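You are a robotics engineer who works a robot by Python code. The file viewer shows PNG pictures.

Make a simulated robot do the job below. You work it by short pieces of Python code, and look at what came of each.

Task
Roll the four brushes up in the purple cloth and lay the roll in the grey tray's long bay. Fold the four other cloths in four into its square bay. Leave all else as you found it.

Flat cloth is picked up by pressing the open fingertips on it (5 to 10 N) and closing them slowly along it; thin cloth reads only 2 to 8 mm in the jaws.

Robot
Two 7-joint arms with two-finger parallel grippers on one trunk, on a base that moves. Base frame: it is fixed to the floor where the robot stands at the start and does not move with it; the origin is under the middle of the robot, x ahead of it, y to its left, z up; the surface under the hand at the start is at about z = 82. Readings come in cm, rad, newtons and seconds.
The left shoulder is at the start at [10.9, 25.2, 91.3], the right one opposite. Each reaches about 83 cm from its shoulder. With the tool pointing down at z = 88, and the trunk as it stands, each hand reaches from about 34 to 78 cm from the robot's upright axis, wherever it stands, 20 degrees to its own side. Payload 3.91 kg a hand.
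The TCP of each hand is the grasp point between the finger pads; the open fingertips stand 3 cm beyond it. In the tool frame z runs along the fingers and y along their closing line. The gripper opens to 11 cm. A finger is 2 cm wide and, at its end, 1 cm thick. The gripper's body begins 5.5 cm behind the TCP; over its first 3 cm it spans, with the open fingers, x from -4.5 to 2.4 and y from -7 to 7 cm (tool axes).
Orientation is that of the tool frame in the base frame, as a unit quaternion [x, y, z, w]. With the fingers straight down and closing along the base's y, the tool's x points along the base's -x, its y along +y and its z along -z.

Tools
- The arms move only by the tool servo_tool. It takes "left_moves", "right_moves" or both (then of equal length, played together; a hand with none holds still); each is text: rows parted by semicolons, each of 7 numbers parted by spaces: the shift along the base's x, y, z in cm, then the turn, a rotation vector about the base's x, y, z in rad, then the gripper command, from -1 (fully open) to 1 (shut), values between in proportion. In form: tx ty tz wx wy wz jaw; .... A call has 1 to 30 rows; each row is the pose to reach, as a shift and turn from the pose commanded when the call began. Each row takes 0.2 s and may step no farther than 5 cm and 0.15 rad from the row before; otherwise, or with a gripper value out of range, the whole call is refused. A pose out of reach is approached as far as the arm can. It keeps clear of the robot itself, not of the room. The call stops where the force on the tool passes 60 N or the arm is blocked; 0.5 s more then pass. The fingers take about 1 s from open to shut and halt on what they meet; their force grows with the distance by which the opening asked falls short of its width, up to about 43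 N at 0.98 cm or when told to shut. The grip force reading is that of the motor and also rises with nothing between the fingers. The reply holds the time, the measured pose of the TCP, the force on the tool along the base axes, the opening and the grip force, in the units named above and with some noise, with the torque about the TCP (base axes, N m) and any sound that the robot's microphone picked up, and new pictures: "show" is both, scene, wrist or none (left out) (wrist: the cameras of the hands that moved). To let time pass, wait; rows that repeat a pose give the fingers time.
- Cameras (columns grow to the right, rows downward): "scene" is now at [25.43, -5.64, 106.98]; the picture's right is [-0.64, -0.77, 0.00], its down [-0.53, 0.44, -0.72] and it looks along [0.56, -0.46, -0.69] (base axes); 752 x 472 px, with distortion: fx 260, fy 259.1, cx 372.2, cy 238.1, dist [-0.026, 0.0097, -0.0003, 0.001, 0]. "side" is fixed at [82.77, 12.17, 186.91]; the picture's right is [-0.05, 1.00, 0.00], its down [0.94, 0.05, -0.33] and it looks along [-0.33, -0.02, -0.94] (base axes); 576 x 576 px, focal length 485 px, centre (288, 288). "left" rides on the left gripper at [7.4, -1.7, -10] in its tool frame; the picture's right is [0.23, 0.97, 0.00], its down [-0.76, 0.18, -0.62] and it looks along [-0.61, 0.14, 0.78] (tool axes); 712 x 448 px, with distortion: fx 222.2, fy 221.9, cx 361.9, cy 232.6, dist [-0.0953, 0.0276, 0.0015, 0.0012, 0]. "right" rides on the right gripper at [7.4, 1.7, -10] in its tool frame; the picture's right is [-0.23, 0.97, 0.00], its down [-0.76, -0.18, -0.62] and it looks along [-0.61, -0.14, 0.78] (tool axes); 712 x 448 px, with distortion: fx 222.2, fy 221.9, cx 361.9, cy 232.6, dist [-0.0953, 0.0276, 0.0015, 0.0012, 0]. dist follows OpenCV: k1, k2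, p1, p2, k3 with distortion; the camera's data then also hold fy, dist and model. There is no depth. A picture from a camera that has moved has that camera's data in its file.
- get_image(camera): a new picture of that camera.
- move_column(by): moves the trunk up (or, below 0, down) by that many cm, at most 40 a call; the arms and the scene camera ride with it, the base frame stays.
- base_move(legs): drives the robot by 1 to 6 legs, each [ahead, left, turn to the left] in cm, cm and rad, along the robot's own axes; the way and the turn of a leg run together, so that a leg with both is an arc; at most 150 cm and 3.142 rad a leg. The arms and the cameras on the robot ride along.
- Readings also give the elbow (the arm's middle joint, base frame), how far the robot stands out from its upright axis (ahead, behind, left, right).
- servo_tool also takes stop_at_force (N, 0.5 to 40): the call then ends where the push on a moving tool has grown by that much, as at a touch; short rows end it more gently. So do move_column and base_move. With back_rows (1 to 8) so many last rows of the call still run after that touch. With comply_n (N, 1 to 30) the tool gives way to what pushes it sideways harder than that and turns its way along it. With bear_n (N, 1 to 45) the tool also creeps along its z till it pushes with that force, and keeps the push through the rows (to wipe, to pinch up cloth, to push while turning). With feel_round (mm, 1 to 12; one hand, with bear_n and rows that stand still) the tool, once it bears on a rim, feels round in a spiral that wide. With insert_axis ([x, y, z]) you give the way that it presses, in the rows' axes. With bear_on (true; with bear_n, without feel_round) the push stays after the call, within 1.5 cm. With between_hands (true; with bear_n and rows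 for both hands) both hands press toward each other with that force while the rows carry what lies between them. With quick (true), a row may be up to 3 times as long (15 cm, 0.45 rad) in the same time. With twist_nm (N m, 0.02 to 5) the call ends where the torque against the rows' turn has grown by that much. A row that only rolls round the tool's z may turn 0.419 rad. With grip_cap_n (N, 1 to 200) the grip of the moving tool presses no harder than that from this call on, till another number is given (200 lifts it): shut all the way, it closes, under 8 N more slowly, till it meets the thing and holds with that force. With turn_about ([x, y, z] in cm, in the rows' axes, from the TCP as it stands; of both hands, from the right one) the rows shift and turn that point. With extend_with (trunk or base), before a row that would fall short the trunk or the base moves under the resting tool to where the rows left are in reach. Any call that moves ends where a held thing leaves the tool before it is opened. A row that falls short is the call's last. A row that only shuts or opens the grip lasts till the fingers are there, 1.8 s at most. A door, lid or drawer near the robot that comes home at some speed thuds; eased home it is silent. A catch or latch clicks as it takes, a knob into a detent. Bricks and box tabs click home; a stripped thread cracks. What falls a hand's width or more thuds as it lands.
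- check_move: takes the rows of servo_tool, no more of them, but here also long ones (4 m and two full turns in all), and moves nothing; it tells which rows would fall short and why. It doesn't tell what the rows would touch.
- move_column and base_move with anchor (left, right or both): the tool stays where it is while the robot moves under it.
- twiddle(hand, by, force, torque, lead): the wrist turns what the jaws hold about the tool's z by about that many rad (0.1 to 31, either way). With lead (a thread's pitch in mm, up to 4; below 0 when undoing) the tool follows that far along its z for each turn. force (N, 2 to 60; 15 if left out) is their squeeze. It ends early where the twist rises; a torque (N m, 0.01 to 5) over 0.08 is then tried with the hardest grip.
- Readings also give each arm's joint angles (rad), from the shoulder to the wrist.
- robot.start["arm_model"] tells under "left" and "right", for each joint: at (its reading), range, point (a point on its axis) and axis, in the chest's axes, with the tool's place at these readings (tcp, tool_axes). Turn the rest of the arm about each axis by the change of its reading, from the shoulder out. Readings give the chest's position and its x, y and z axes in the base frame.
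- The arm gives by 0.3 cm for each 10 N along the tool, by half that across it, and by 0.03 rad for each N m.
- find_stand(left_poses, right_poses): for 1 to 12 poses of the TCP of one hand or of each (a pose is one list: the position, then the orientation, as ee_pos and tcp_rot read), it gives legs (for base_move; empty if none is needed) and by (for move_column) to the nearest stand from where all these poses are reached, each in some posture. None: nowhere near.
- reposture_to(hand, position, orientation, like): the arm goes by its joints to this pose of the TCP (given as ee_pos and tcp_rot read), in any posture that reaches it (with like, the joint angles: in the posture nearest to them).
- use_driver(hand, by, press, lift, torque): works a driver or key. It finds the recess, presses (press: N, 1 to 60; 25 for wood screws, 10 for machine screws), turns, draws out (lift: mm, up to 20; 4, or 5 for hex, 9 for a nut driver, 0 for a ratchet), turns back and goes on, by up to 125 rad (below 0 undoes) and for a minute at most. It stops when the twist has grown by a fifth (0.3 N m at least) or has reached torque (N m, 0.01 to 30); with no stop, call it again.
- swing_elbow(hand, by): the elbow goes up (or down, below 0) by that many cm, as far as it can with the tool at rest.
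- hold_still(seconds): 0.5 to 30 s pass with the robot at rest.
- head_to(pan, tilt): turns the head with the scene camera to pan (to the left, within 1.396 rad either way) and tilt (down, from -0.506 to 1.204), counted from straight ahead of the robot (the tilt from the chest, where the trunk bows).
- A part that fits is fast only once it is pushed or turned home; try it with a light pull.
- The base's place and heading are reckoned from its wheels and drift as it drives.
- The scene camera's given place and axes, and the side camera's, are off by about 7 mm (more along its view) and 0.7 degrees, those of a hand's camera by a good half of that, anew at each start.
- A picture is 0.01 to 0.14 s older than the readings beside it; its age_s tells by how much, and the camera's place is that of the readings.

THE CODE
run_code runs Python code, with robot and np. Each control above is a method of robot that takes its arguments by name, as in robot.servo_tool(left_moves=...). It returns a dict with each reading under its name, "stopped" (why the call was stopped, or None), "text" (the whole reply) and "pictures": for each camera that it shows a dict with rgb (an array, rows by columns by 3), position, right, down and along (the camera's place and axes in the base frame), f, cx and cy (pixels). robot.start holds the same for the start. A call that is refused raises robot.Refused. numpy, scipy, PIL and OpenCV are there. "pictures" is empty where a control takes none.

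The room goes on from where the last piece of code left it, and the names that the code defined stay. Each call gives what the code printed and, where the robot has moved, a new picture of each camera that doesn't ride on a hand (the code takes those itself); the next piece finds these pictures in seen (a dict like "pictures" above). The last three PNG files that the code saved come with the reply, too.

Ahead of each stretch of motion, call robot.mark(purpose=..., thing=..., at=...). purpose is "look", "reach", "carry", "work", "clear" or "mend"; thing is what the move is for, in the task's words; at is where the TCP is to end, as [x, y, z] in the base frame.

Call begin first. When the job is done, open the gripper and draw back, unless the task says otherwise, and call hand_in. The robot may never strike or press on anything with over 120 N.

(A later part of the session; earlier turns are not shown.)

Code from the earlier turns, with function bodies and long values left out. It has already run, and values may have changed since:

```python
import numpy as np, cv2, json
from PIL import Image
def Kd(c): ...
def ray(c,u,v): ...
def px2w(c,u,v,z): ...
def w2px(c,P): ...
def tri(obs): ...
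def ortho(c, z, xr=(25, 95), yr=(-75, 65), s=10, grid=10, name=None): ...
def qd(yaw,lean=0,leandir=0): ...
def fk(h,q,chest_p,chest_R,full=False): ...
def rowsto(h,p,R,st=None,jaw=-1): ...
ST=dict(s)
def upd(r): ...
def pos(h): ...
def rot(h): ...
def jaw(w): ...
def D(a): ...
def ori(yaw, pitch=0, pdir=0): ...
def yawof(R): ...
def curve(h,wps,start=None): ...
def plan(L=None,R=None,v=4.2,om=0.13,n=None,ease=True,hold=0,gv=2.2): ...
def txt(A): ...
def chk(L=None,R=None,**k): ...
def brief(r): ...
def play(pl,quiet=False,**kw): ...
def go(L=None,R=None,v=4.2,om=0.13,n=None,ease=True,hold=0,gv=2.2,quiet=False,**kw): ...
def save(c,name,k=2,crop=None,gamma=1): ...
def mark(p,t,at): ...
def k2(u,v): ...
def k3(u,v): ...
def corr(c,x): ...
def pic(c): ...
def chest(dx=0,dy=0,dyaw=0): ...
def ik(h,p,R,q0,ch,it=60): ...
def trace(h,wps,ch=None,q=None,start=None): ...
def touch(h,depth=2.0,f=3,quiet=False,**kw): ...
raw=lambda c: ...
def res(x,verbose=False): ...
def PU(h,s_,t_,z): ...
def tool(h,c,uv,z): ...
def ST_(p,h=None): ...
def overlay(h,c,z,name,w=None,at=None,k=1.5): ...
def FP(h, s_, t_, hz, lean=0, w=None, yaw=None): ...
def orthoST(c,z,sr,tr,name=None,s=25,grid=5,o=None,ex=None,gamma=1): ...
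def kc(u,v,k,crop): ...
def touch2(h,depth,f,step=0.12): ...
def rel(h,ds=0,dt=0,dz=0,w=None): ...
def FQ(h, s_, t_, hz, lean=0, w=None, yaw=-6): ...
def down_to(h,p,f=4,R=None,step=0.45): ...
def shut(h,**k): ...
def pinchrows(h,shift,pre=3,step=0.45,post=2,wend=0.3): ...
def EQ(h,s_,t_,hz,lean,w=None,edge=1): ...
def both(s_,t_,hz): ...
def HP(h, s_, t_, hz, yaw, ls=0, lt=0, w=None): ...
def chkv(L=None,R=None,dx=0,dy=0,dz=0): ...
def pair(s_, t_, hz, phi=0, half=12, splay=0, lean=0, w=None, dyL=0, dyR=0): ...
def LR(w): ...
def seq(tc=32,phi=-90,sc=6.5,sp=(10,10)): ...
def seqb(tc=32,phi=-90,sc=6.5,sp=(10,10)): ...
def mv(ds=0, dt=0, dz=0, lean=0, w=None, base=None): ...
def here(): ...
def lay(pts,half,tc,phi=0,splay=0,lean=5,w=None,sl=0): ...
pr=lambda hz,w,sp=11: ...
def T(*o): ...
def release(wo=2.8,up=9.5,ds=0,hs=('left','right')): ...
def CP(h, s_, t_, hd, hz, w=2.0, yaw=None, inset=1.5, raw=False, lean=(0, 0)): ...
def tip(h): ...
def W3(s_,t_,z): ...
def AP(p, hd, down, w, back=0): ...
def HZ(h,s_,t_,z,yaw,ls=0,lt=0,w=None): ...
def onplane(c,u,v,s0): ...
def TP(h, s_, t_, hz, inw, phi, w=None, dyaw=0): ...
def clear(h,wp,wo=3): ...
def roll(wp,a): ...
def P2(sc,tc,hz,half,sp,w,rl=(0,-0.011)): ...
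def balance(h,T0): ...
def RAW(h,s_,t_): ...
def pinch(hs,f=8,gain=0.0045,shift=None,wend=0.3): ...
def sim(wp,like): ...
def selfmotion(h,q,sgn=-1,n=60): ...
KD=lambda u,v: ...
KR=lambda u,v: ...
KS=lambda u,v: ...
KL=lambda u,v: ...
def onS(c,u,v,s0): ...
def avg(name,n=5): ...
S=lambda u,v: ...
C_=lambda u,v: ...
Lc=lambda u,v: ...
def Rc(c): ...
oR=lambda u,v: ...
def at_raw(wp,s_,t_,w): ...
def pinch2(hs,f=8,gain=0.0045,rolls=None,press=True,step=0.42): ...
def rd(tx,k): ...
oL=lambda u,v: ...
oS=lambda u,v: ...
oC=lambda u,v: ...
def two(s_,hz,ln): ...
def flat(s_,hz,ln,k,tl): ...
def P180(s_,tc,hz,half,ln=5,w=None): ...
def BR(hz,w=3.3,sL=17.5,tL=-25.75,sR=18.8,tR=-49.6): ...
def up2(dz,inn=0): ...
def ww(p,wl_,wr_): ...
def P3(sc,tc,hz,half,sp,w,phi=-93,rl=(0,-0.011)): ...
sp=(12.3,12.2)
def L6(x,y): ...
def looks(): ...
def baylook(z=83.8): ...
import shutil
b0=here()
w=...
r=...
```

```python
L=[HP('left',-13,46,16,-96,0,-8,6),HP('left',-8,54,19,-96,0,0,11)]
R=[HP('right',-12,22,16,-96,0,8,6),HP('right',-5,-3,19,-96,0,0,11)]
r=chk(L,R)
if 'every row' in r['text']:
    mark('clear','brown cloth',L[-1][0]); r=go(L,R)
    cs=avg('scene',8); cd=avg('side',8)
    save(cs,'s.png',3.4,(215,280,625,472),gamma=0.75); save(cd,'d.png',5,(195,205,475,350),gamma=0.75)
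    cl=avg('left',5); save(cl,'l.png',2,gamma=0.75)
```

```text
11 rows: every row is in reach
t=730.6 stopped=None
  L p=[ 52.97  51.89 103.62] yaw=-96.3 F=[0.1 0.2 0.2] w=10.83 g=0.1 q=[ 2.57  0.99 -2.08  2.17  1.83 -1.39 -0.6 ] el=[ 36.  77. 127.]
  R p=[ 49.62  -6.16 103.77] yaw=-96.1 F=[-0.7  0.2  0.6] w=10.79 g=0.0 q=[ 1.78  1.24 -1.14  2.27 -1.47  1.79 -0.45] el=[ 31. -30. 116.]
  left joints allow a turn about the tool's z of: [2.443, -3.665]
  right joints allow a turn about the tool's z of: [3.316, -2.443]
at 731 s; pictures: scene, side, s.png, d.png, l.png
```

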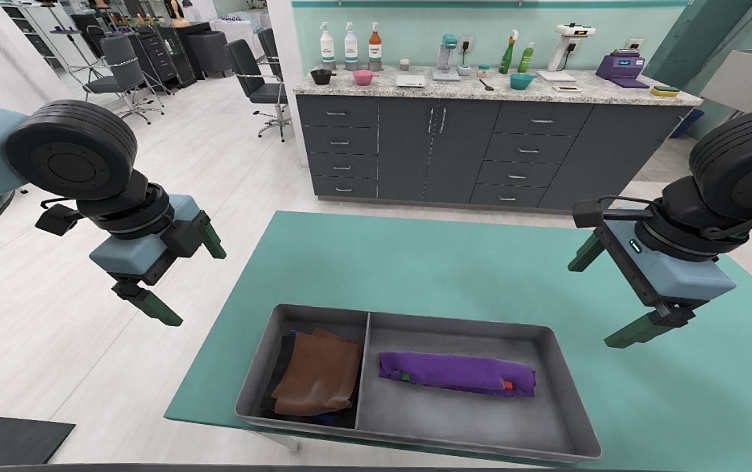

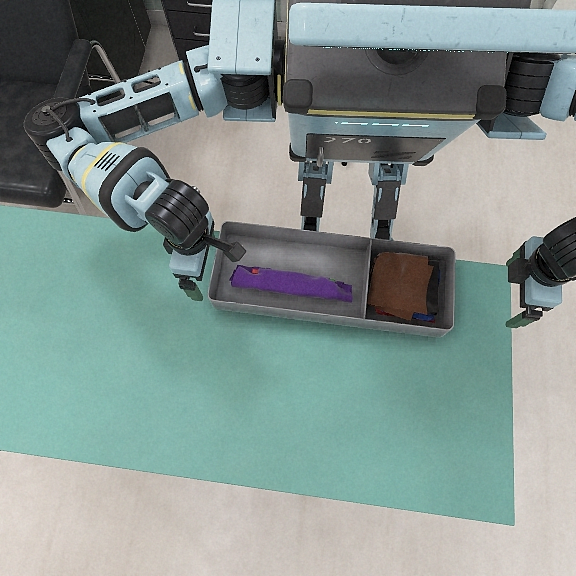

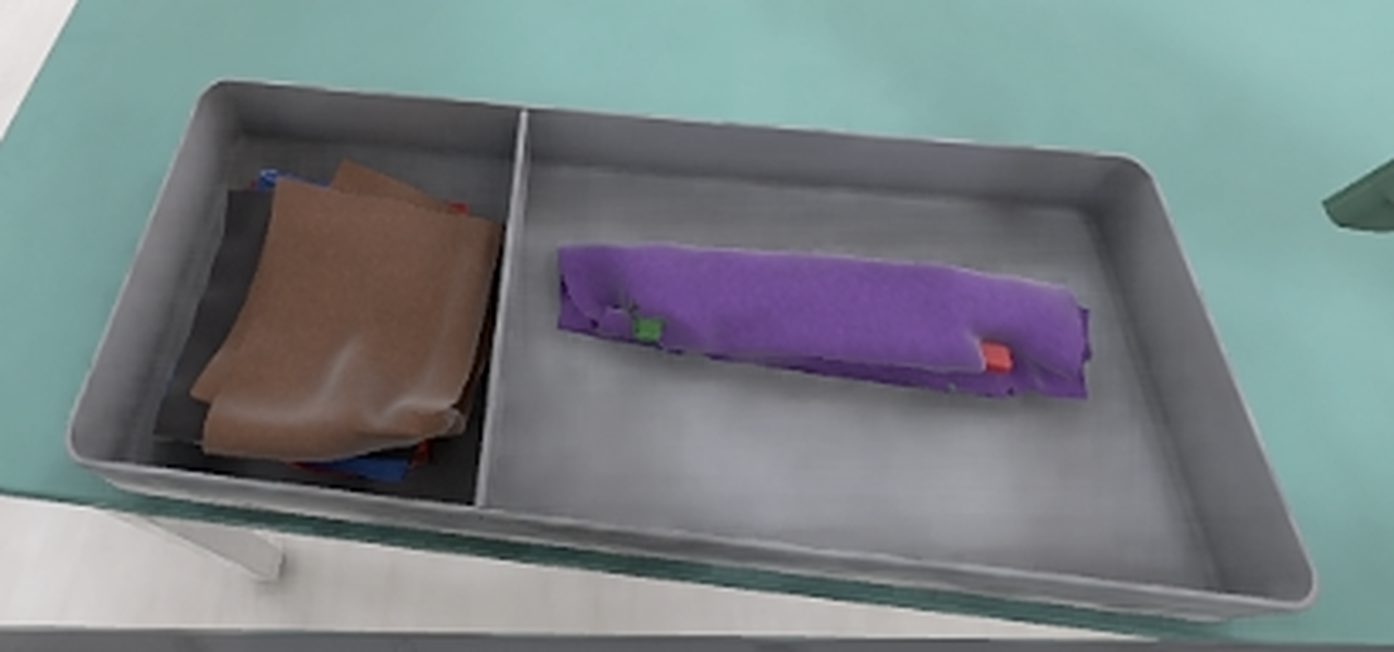

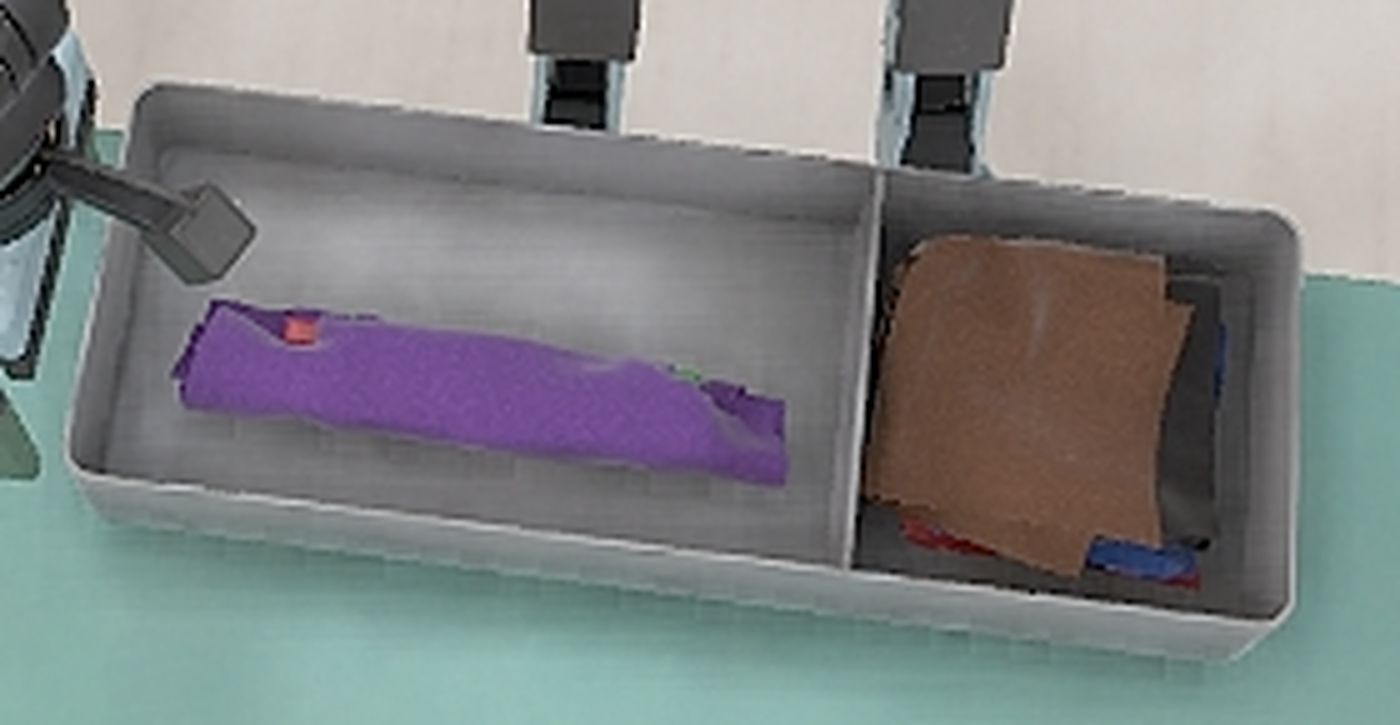

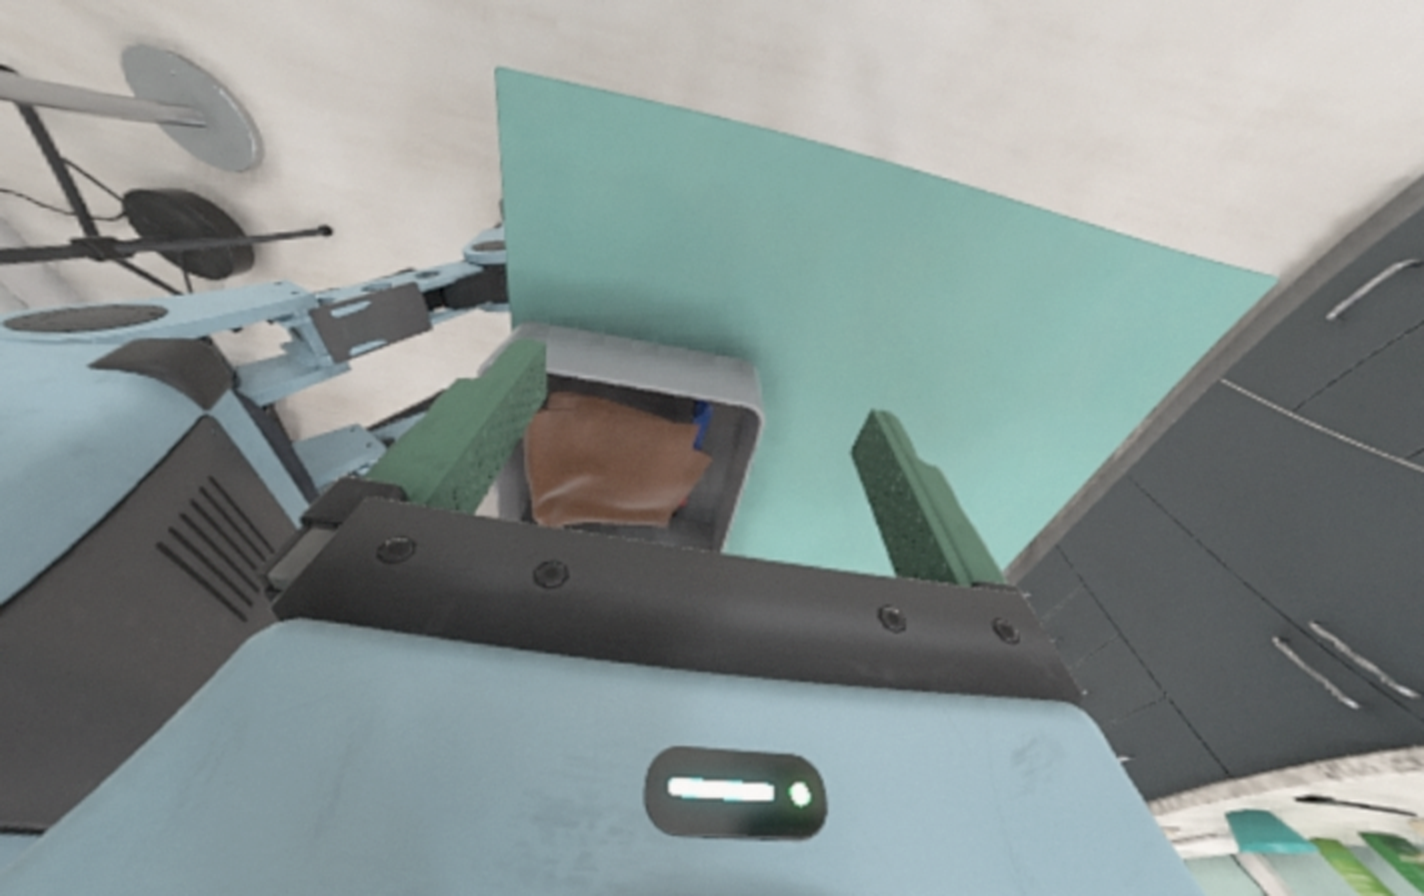

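```python
def T2(a,b):
    p,e=tri([(cs,215+a[0]/3.4,280+a[1]/3.4),(cd,195+b[0]/5,205+b[1]/5)]); return ST_(p).round(1),e
for nm,a,b in [('rim at divider, near',(480,507),(879,170)),('rim at divider, far',(524,110),(850,568)),('brown near right',(463,420),(915,250)),('brown near left',(205,450),(1165,257)),('brown top far left',(278,180),(1162,545)),('brown inner corner',(346,160),(1080,577)),('brown far right',(502,224),(866,497))]: print(nm,*T2(a,b))
s0=robot.start['pictures'].get('side')
if s0 is not None: Image.fromarray(np.hstack([s0['rgb'],cd['rgb']])).save('cmp.png')
print(list(robot.start['pictures']))
```

```text
rim at divider, near [-21.5  28.8  89.1] [0.22, 0.22]
rim at divider, far [-3.4 29.2 88.9] [0.09, 0.09]
brown near right [-18.3  30.4  88.3] [0.15, 0.15]
brown near left [-20.5  41.9  86.4] [0.05, 0.05]
brown top far left [-7.4 42.7 85.6] [0.06, 0.06]
brown inner corner [-5.6 39.4 85.1] [0.02, 0.02]
brown far right [-8.  30.  84.5] [0.02, 0.02]
['scene', 'right', 'left', 'side']
at 731 s; pictures: cmp.png
```

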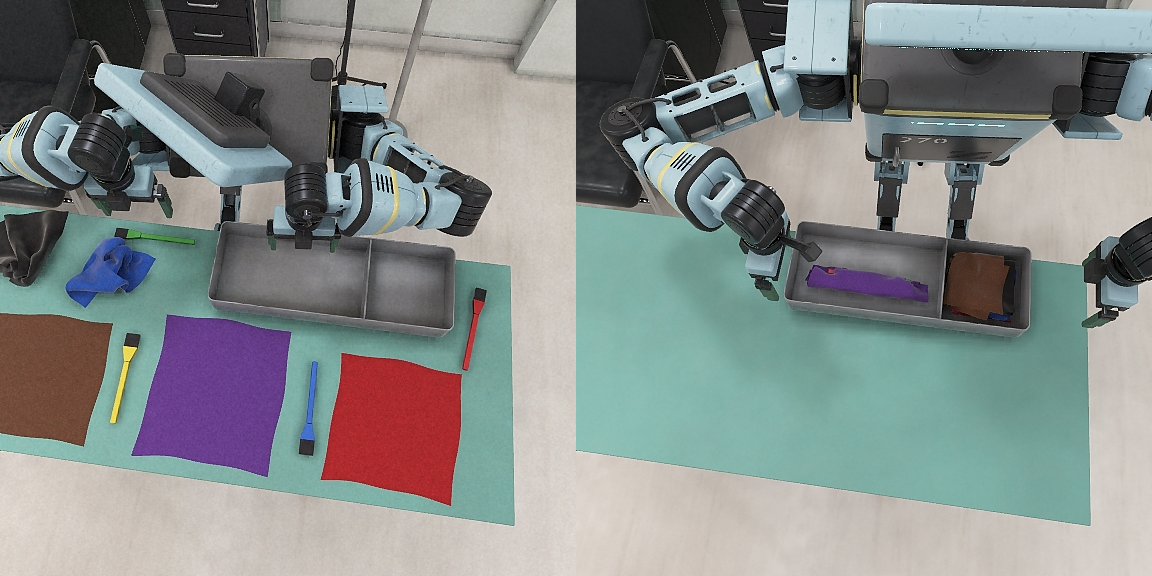

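```python
cs=avg('scene',16); cd=avg('side',12); cl=avg('left',10); cr=avg('right',8)
save(cs,'s.png',9,(262,320,372,432),gamma=0.65); save(cd,'d.png',11,(362,240,447,328),gamma=0.7); save(cl,'l.png',8,(250,180,370,280),gamma=0.7)
```

```text
at 731 s; pictures: s.png, d.png, l.png
```

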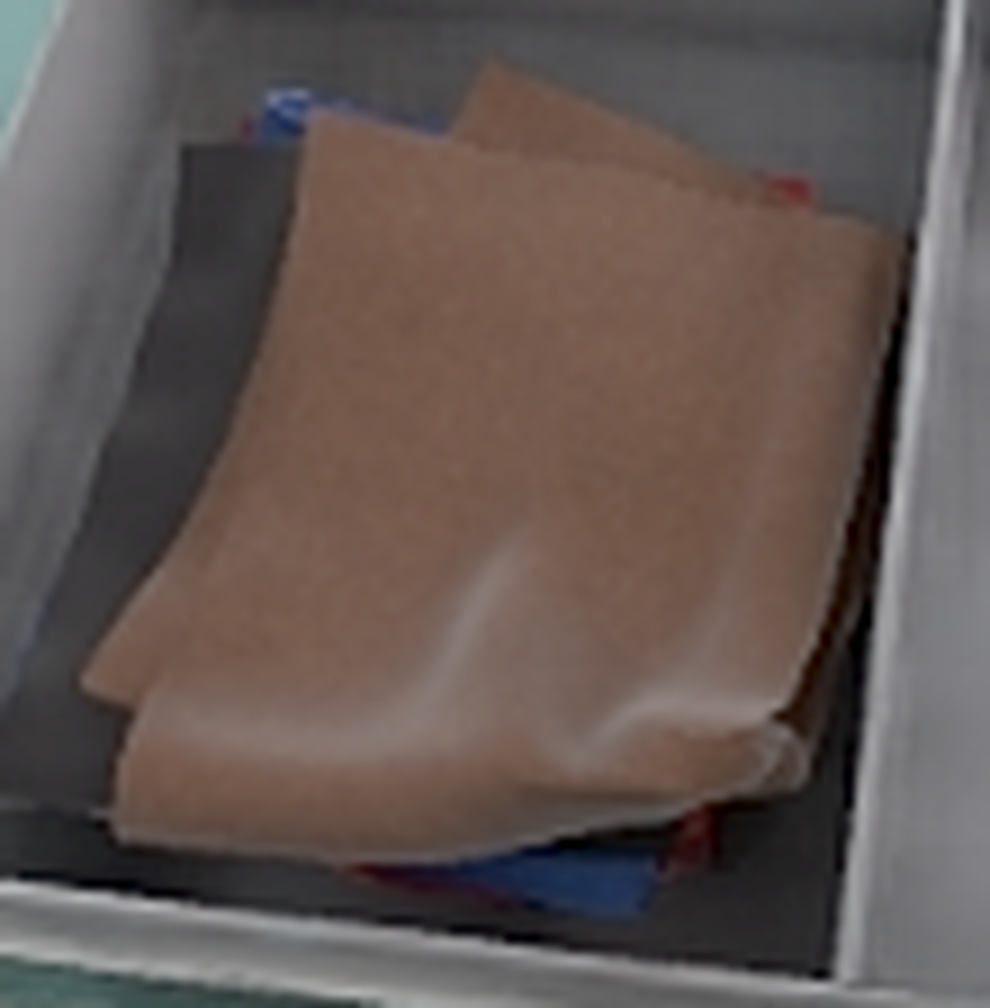

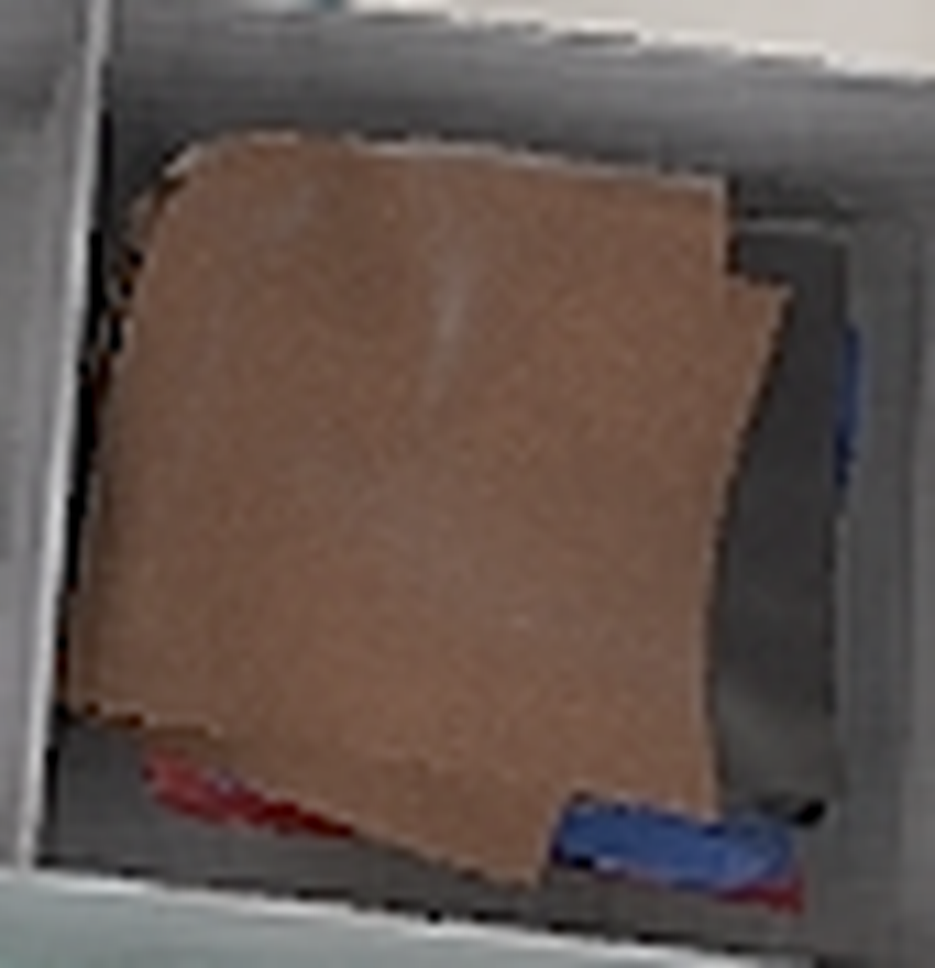

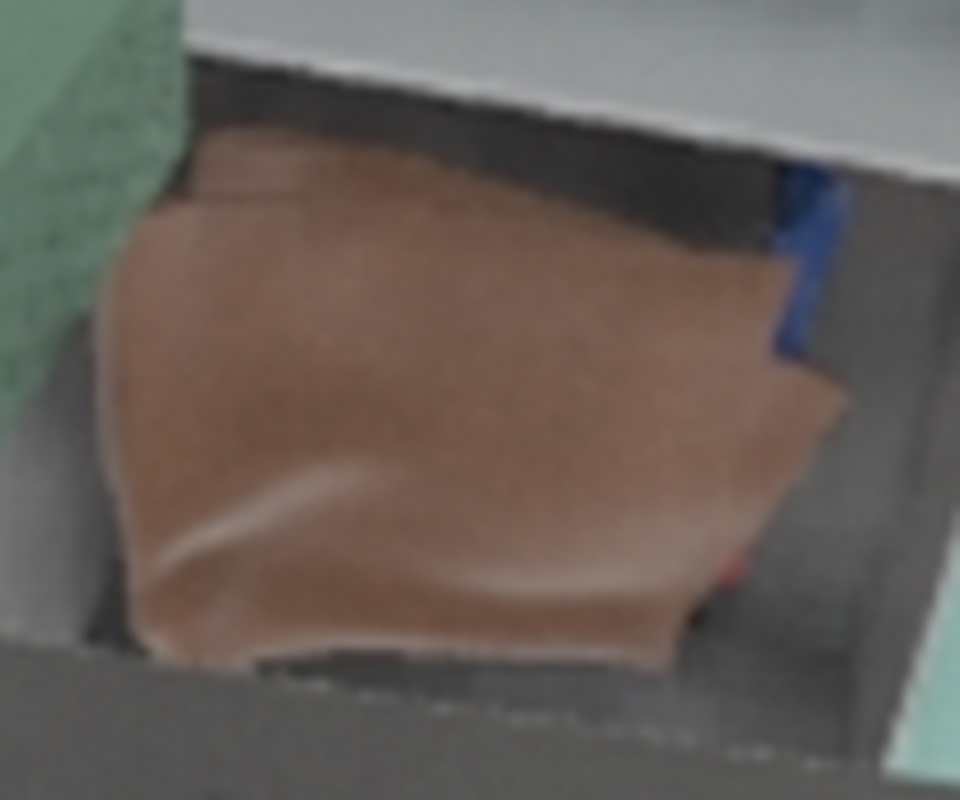

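```python
A=[HP('right',-14,24,15,-96,-2,5,3),HP('right',-17.8,32.1,10,-96,-3,5,0.3),HP('right',-17.9,32.2,6.8,-96,-3,5,0.3)]
B=[HP('right',-18.0,32.2,2.0,-96,-3,5,0.3)]
print([clear('right',p,0.5) for p in A+B])
r=chk(None,A+B)
if 'every row' in r['text'] and min(clear('right',p,0.5) for p in A+B)>0.9:
    mark('reach','brown cloth',A[-1][0]); go(None,A,quiet=True)
    mark('work','brown cloth',B[-1][0]); r=go(None,B,v=0.5,ease=False,stop_at_force=3)
    print(ST_(tip('right'),'right'))
    cr=avg('right',4); save(cr,'r.png',2,gamma=0.75); cl=avg('left',6); save(cl,'l.png',8,(250,180,370,280),gamma=0.7)
```

```text
[np.float64(11.37), np.float64(5.7), np.float64(2.79), np.float64(1.37)]
13 rows: every row is in reach
t=736.3 stopped=stopped in row 10 (right hand): the force on the tool changed by as much as was asked; the commanded pose now lies on the row's line, as far along as the tool got
  L p=[ 52.94  51.86 103.61] yaw=-96.3 F=[0.2 0.3 0. ] w=10.83 g=0.1 q=[ 2.57  0.99 -2.08  2.17  1.83 -1.39 -0.6 ] el=[ 36.  77. 127.]
  R p=[40.56 29.87 86.95] yaw=-96.5 F=[-0.8  0.1  2.1] w=0.46 g=0.6 q=[ 1.61  0.16 -1.63  2.08 -1.94  1.54  0.45] el=[ 49.  -2. 105.]
  right joints allow a turn about the tool's z of: [2.793, -3.491]
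  stopped in row 10 (right hand): the force on the tool changed by as much as was asked; the commanded pose now lies on the row's line, as far along as the tool got
[-17.97  32.16  83.97]
at 736 s; pictures: scene, side, r.png, l.png
```

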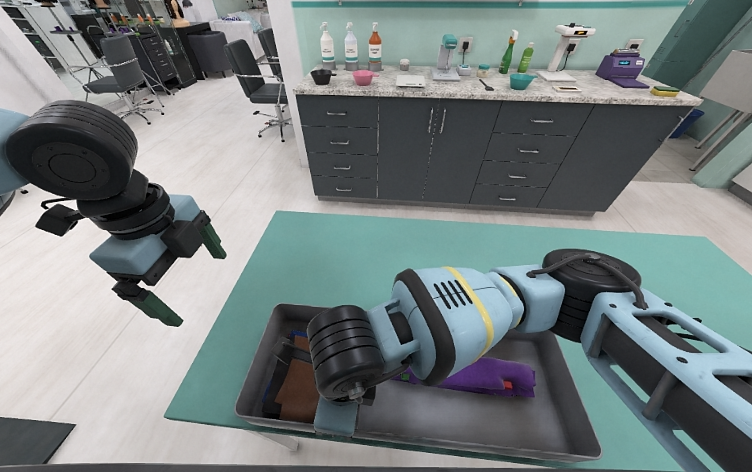

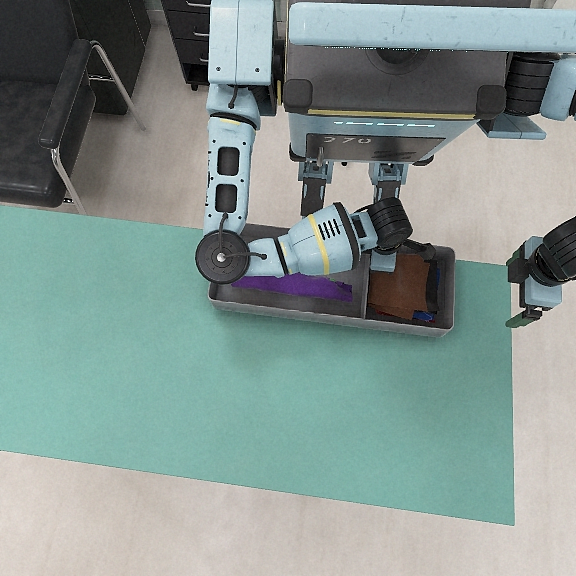

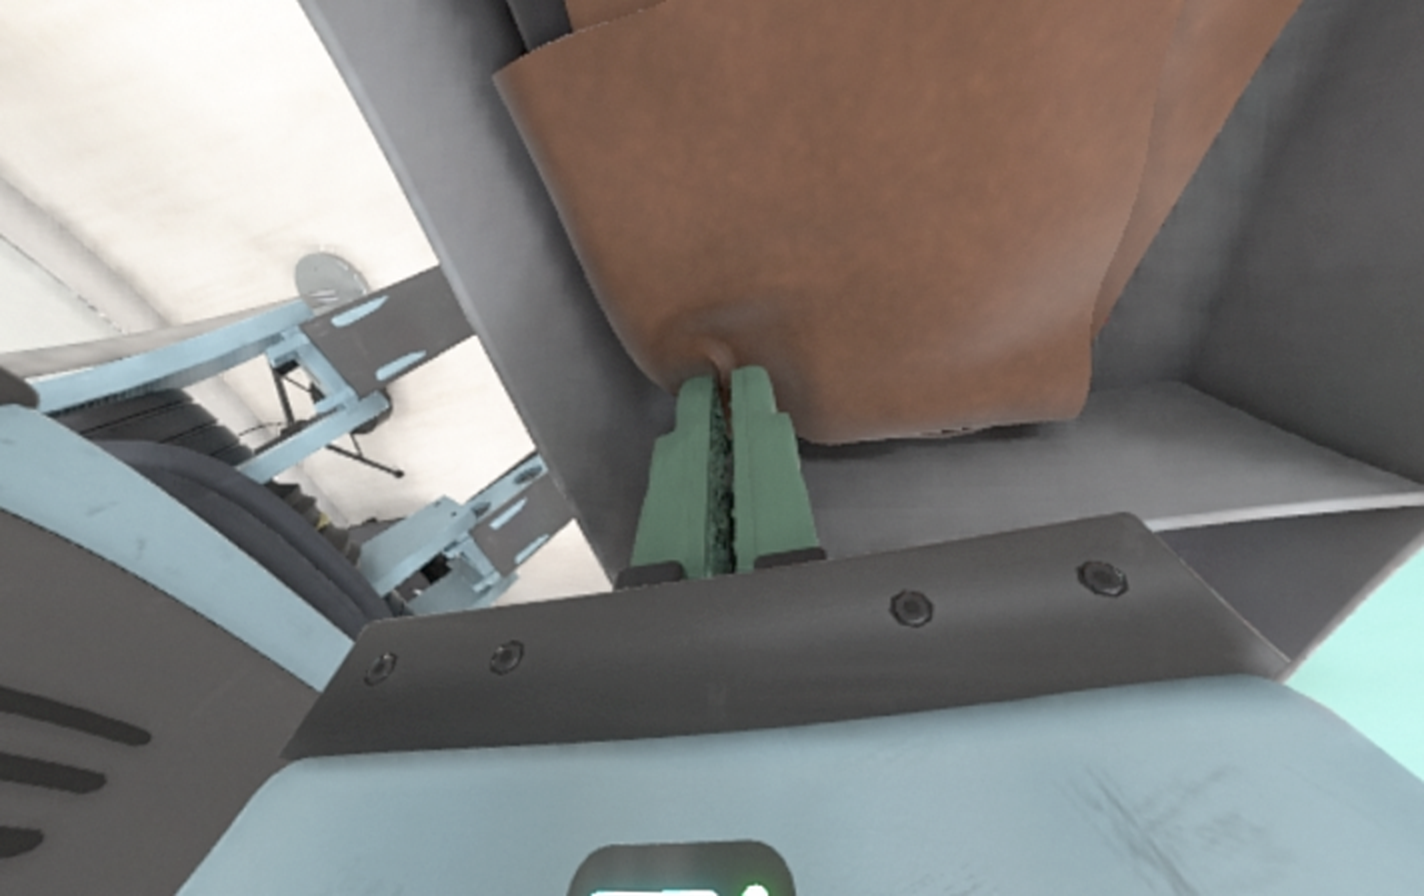

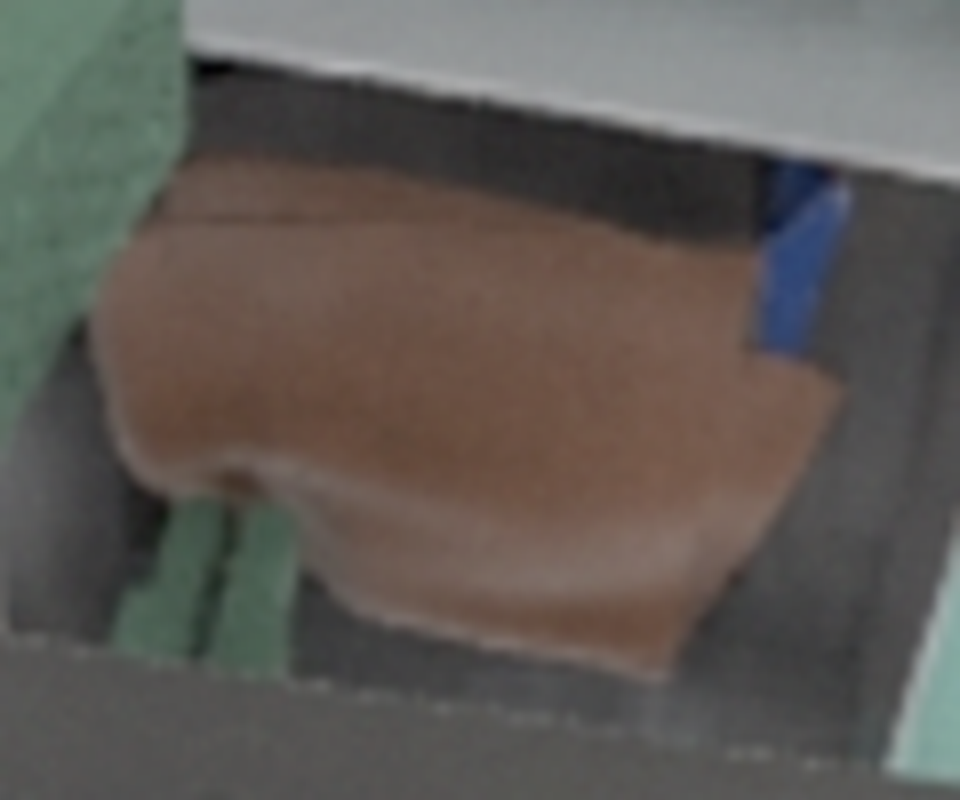

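```python
A=[HP('right',-18.0,32.2,2.9,-96,-3,5,1.1),HP('right',-17.9,32.2,5.5,-96,-3,5,1.6),HP('right',-17.4,32.0,10.5,-96,-3,5,2.6)]
B=[HP('right',-12,20,16.5,-96,0,4,7),HP('right',-5,-3,19,-96,0,0,11)]
print([clear('right',p,p[2]) for p in A+B])
r=chk(None,A+B)
if 'every row' in r['text']:
    mark('clear','brown cloth',B[-1][0]); r=go(None,A,v=1.6,ease=False,quiet=True)
    cl=avg('left',4); save(cl,'l.png',8,(250,180,370,300),gamma=0.7)
    brownpx=lambda c,y0,y1,x0,x1:int(((c['rgb'][y0:y1,x0:x1,0].astype(int)-c['rgb'][y0:y1,x0:x1,2])>25).sum())
    print(ST['right_grip_width'],ST['right_wrist_force'])
    r=go(None,B)
    cs=avg('scene',12); cd=avg('side',10)
    save(cs,'s.png',9,(262,320,372,432),gamma=0.65); save(cd,'d.png',11,(362,240,447,328),gamma=0.7)
```

```text
[np.float64(1.45), np.float64(1.86), np.float64(6.1), np.float64(12.51), np.float64(14.71)]
13 rows: every row is in reach
2.62 [-0.7, 0.1, 0.5]
t=740.7 stopped=None
  L p=[ 52.94  51.86 103.62] yaw=-96.3 F=[0.4 0.  0.2] w=10.83 g=0.1 q=[ 2.57  0.99 -2.08  2.17  1.83 -1.39 -0.6 ] el=[ 36.  77. 127.]
  R p=[ 49.66  -6.28 103.75] yaw=-95.8 F=[-0.7  0.1  0.6] w=10.87 g=0.2 q=[ 1.76  1.25 -1.12  2.26 -1.46  1.79 -0.46] el=[ 31. -30. 115.]
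  right joints allow a turn about the tool's z of: [3.316, -2.443]
at 741 s; pictures: scene, side, l.png, s.png, d.png
```

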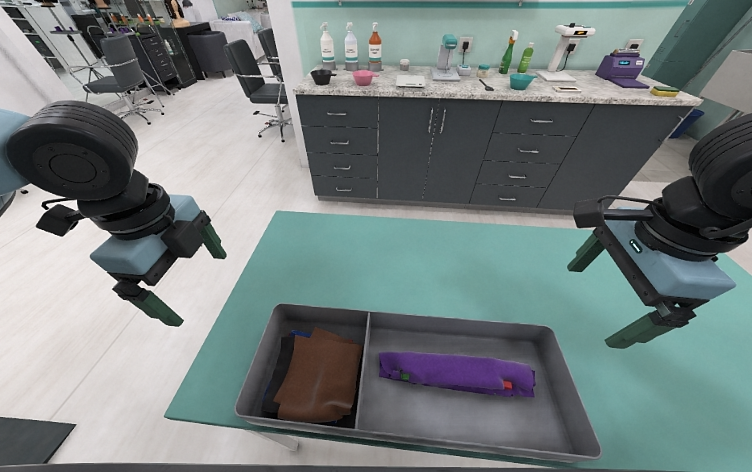

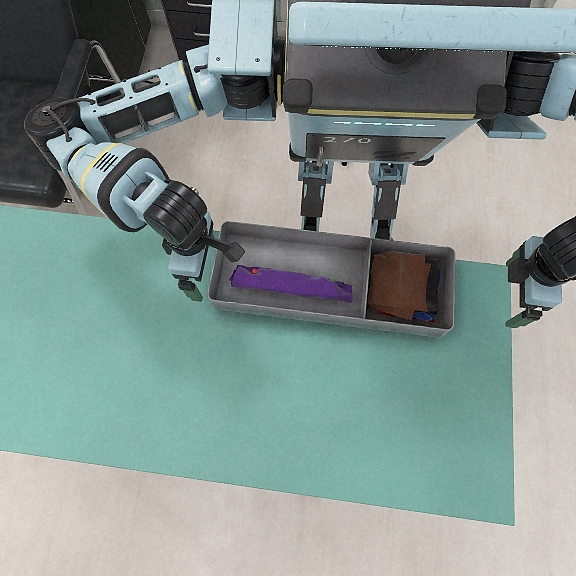

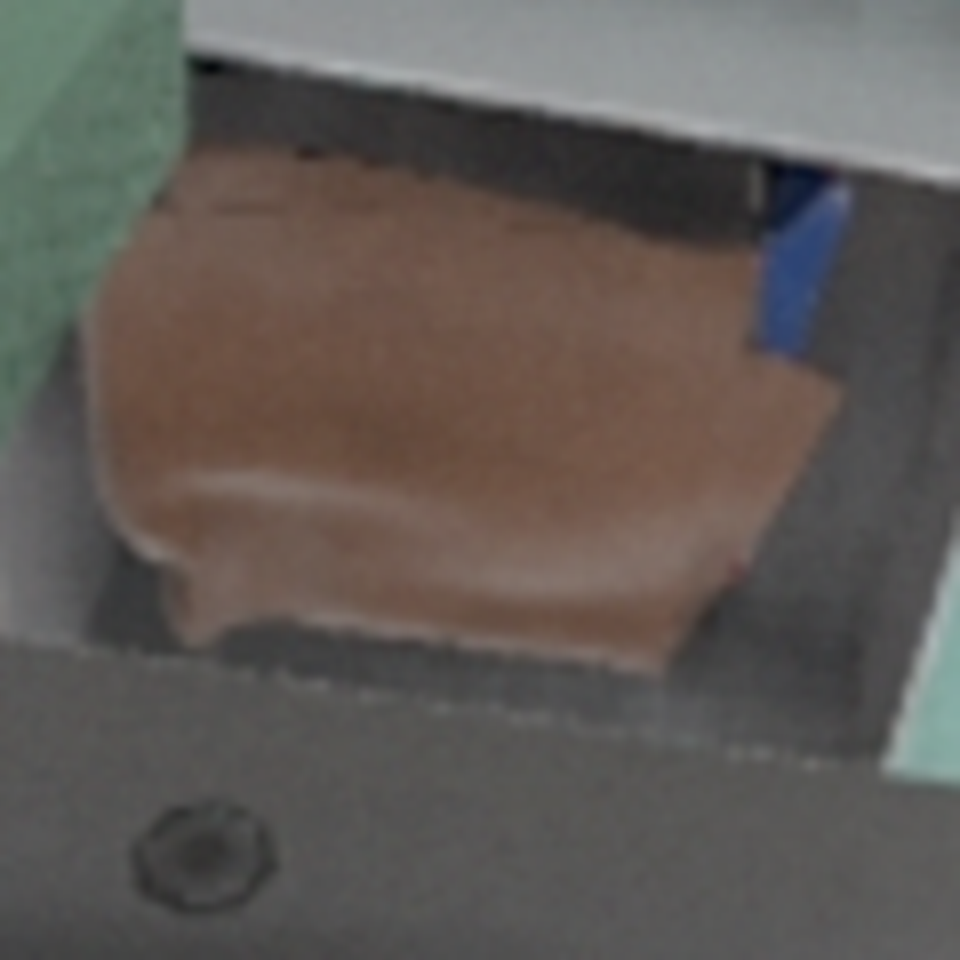

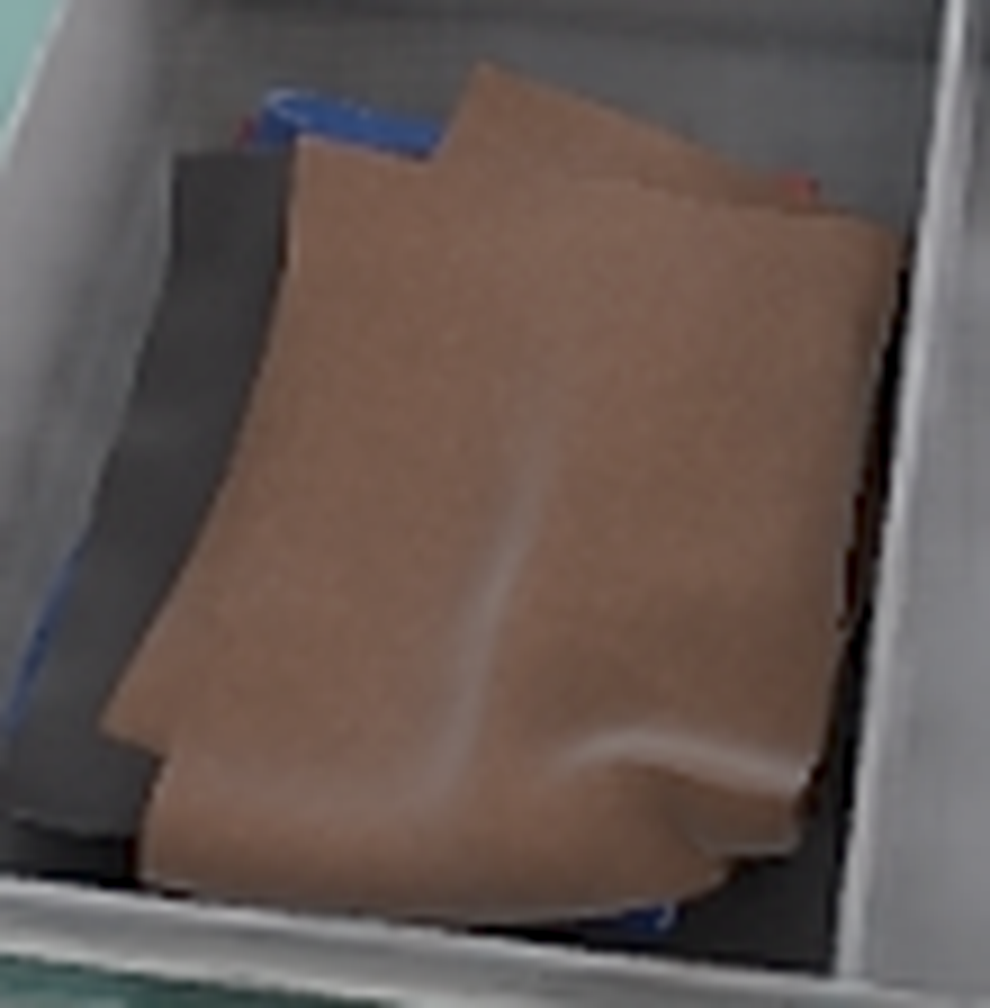

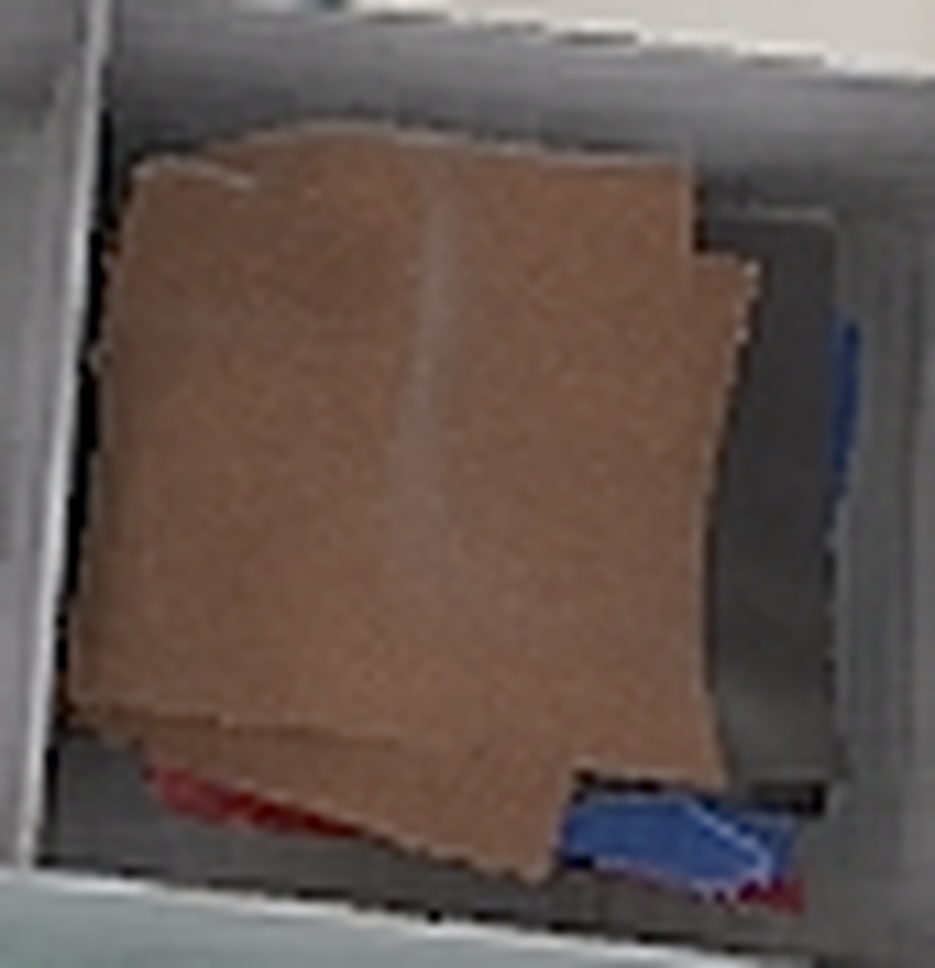

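```python
def T3(a,b):
    p,e=tri([(cs,262+a[0]/9,320+a[1]/9),(cd,362+b[0]/11,240+b[1]/11)]); return ST_(p)
Q={nm:T3(a,b) for nm,a,b in [('near right',(803,797),(140,165)),('near left',(143,875),(690,163)),('top far left',(300,137),(727,790)),('inner corner',(484,62),(540,885)),('far right',(905,228),(70,705))]}
for k,v in Q.items(): print(k,v.round(1))
print('corner gap',np.linalg.norm((Q['top far left']-Q['inner corner'])[:2]).round(1))
print(ST['left_grip_width'],ST['right_grip_width'],ST_(tip('left')).round(1),ST_(tip('right')).round(1))
```

```text
near right [-18.8  30.2  87. ]
near left [-21.   41.3  85.9]
top far left [-7.9 42.8 85.6]
inner corner [-5.6 39.5 85.1]
far right [-8.  30.  84.7]
corner gap 4.1
10.83 10.87 [ -8.1  54.8 100.6] [ -5.3  -3.3 100.8]
at 741 s; pictures: none, as the robot has not moved
```

Request:
hand_in()

```text
Handed in.
```

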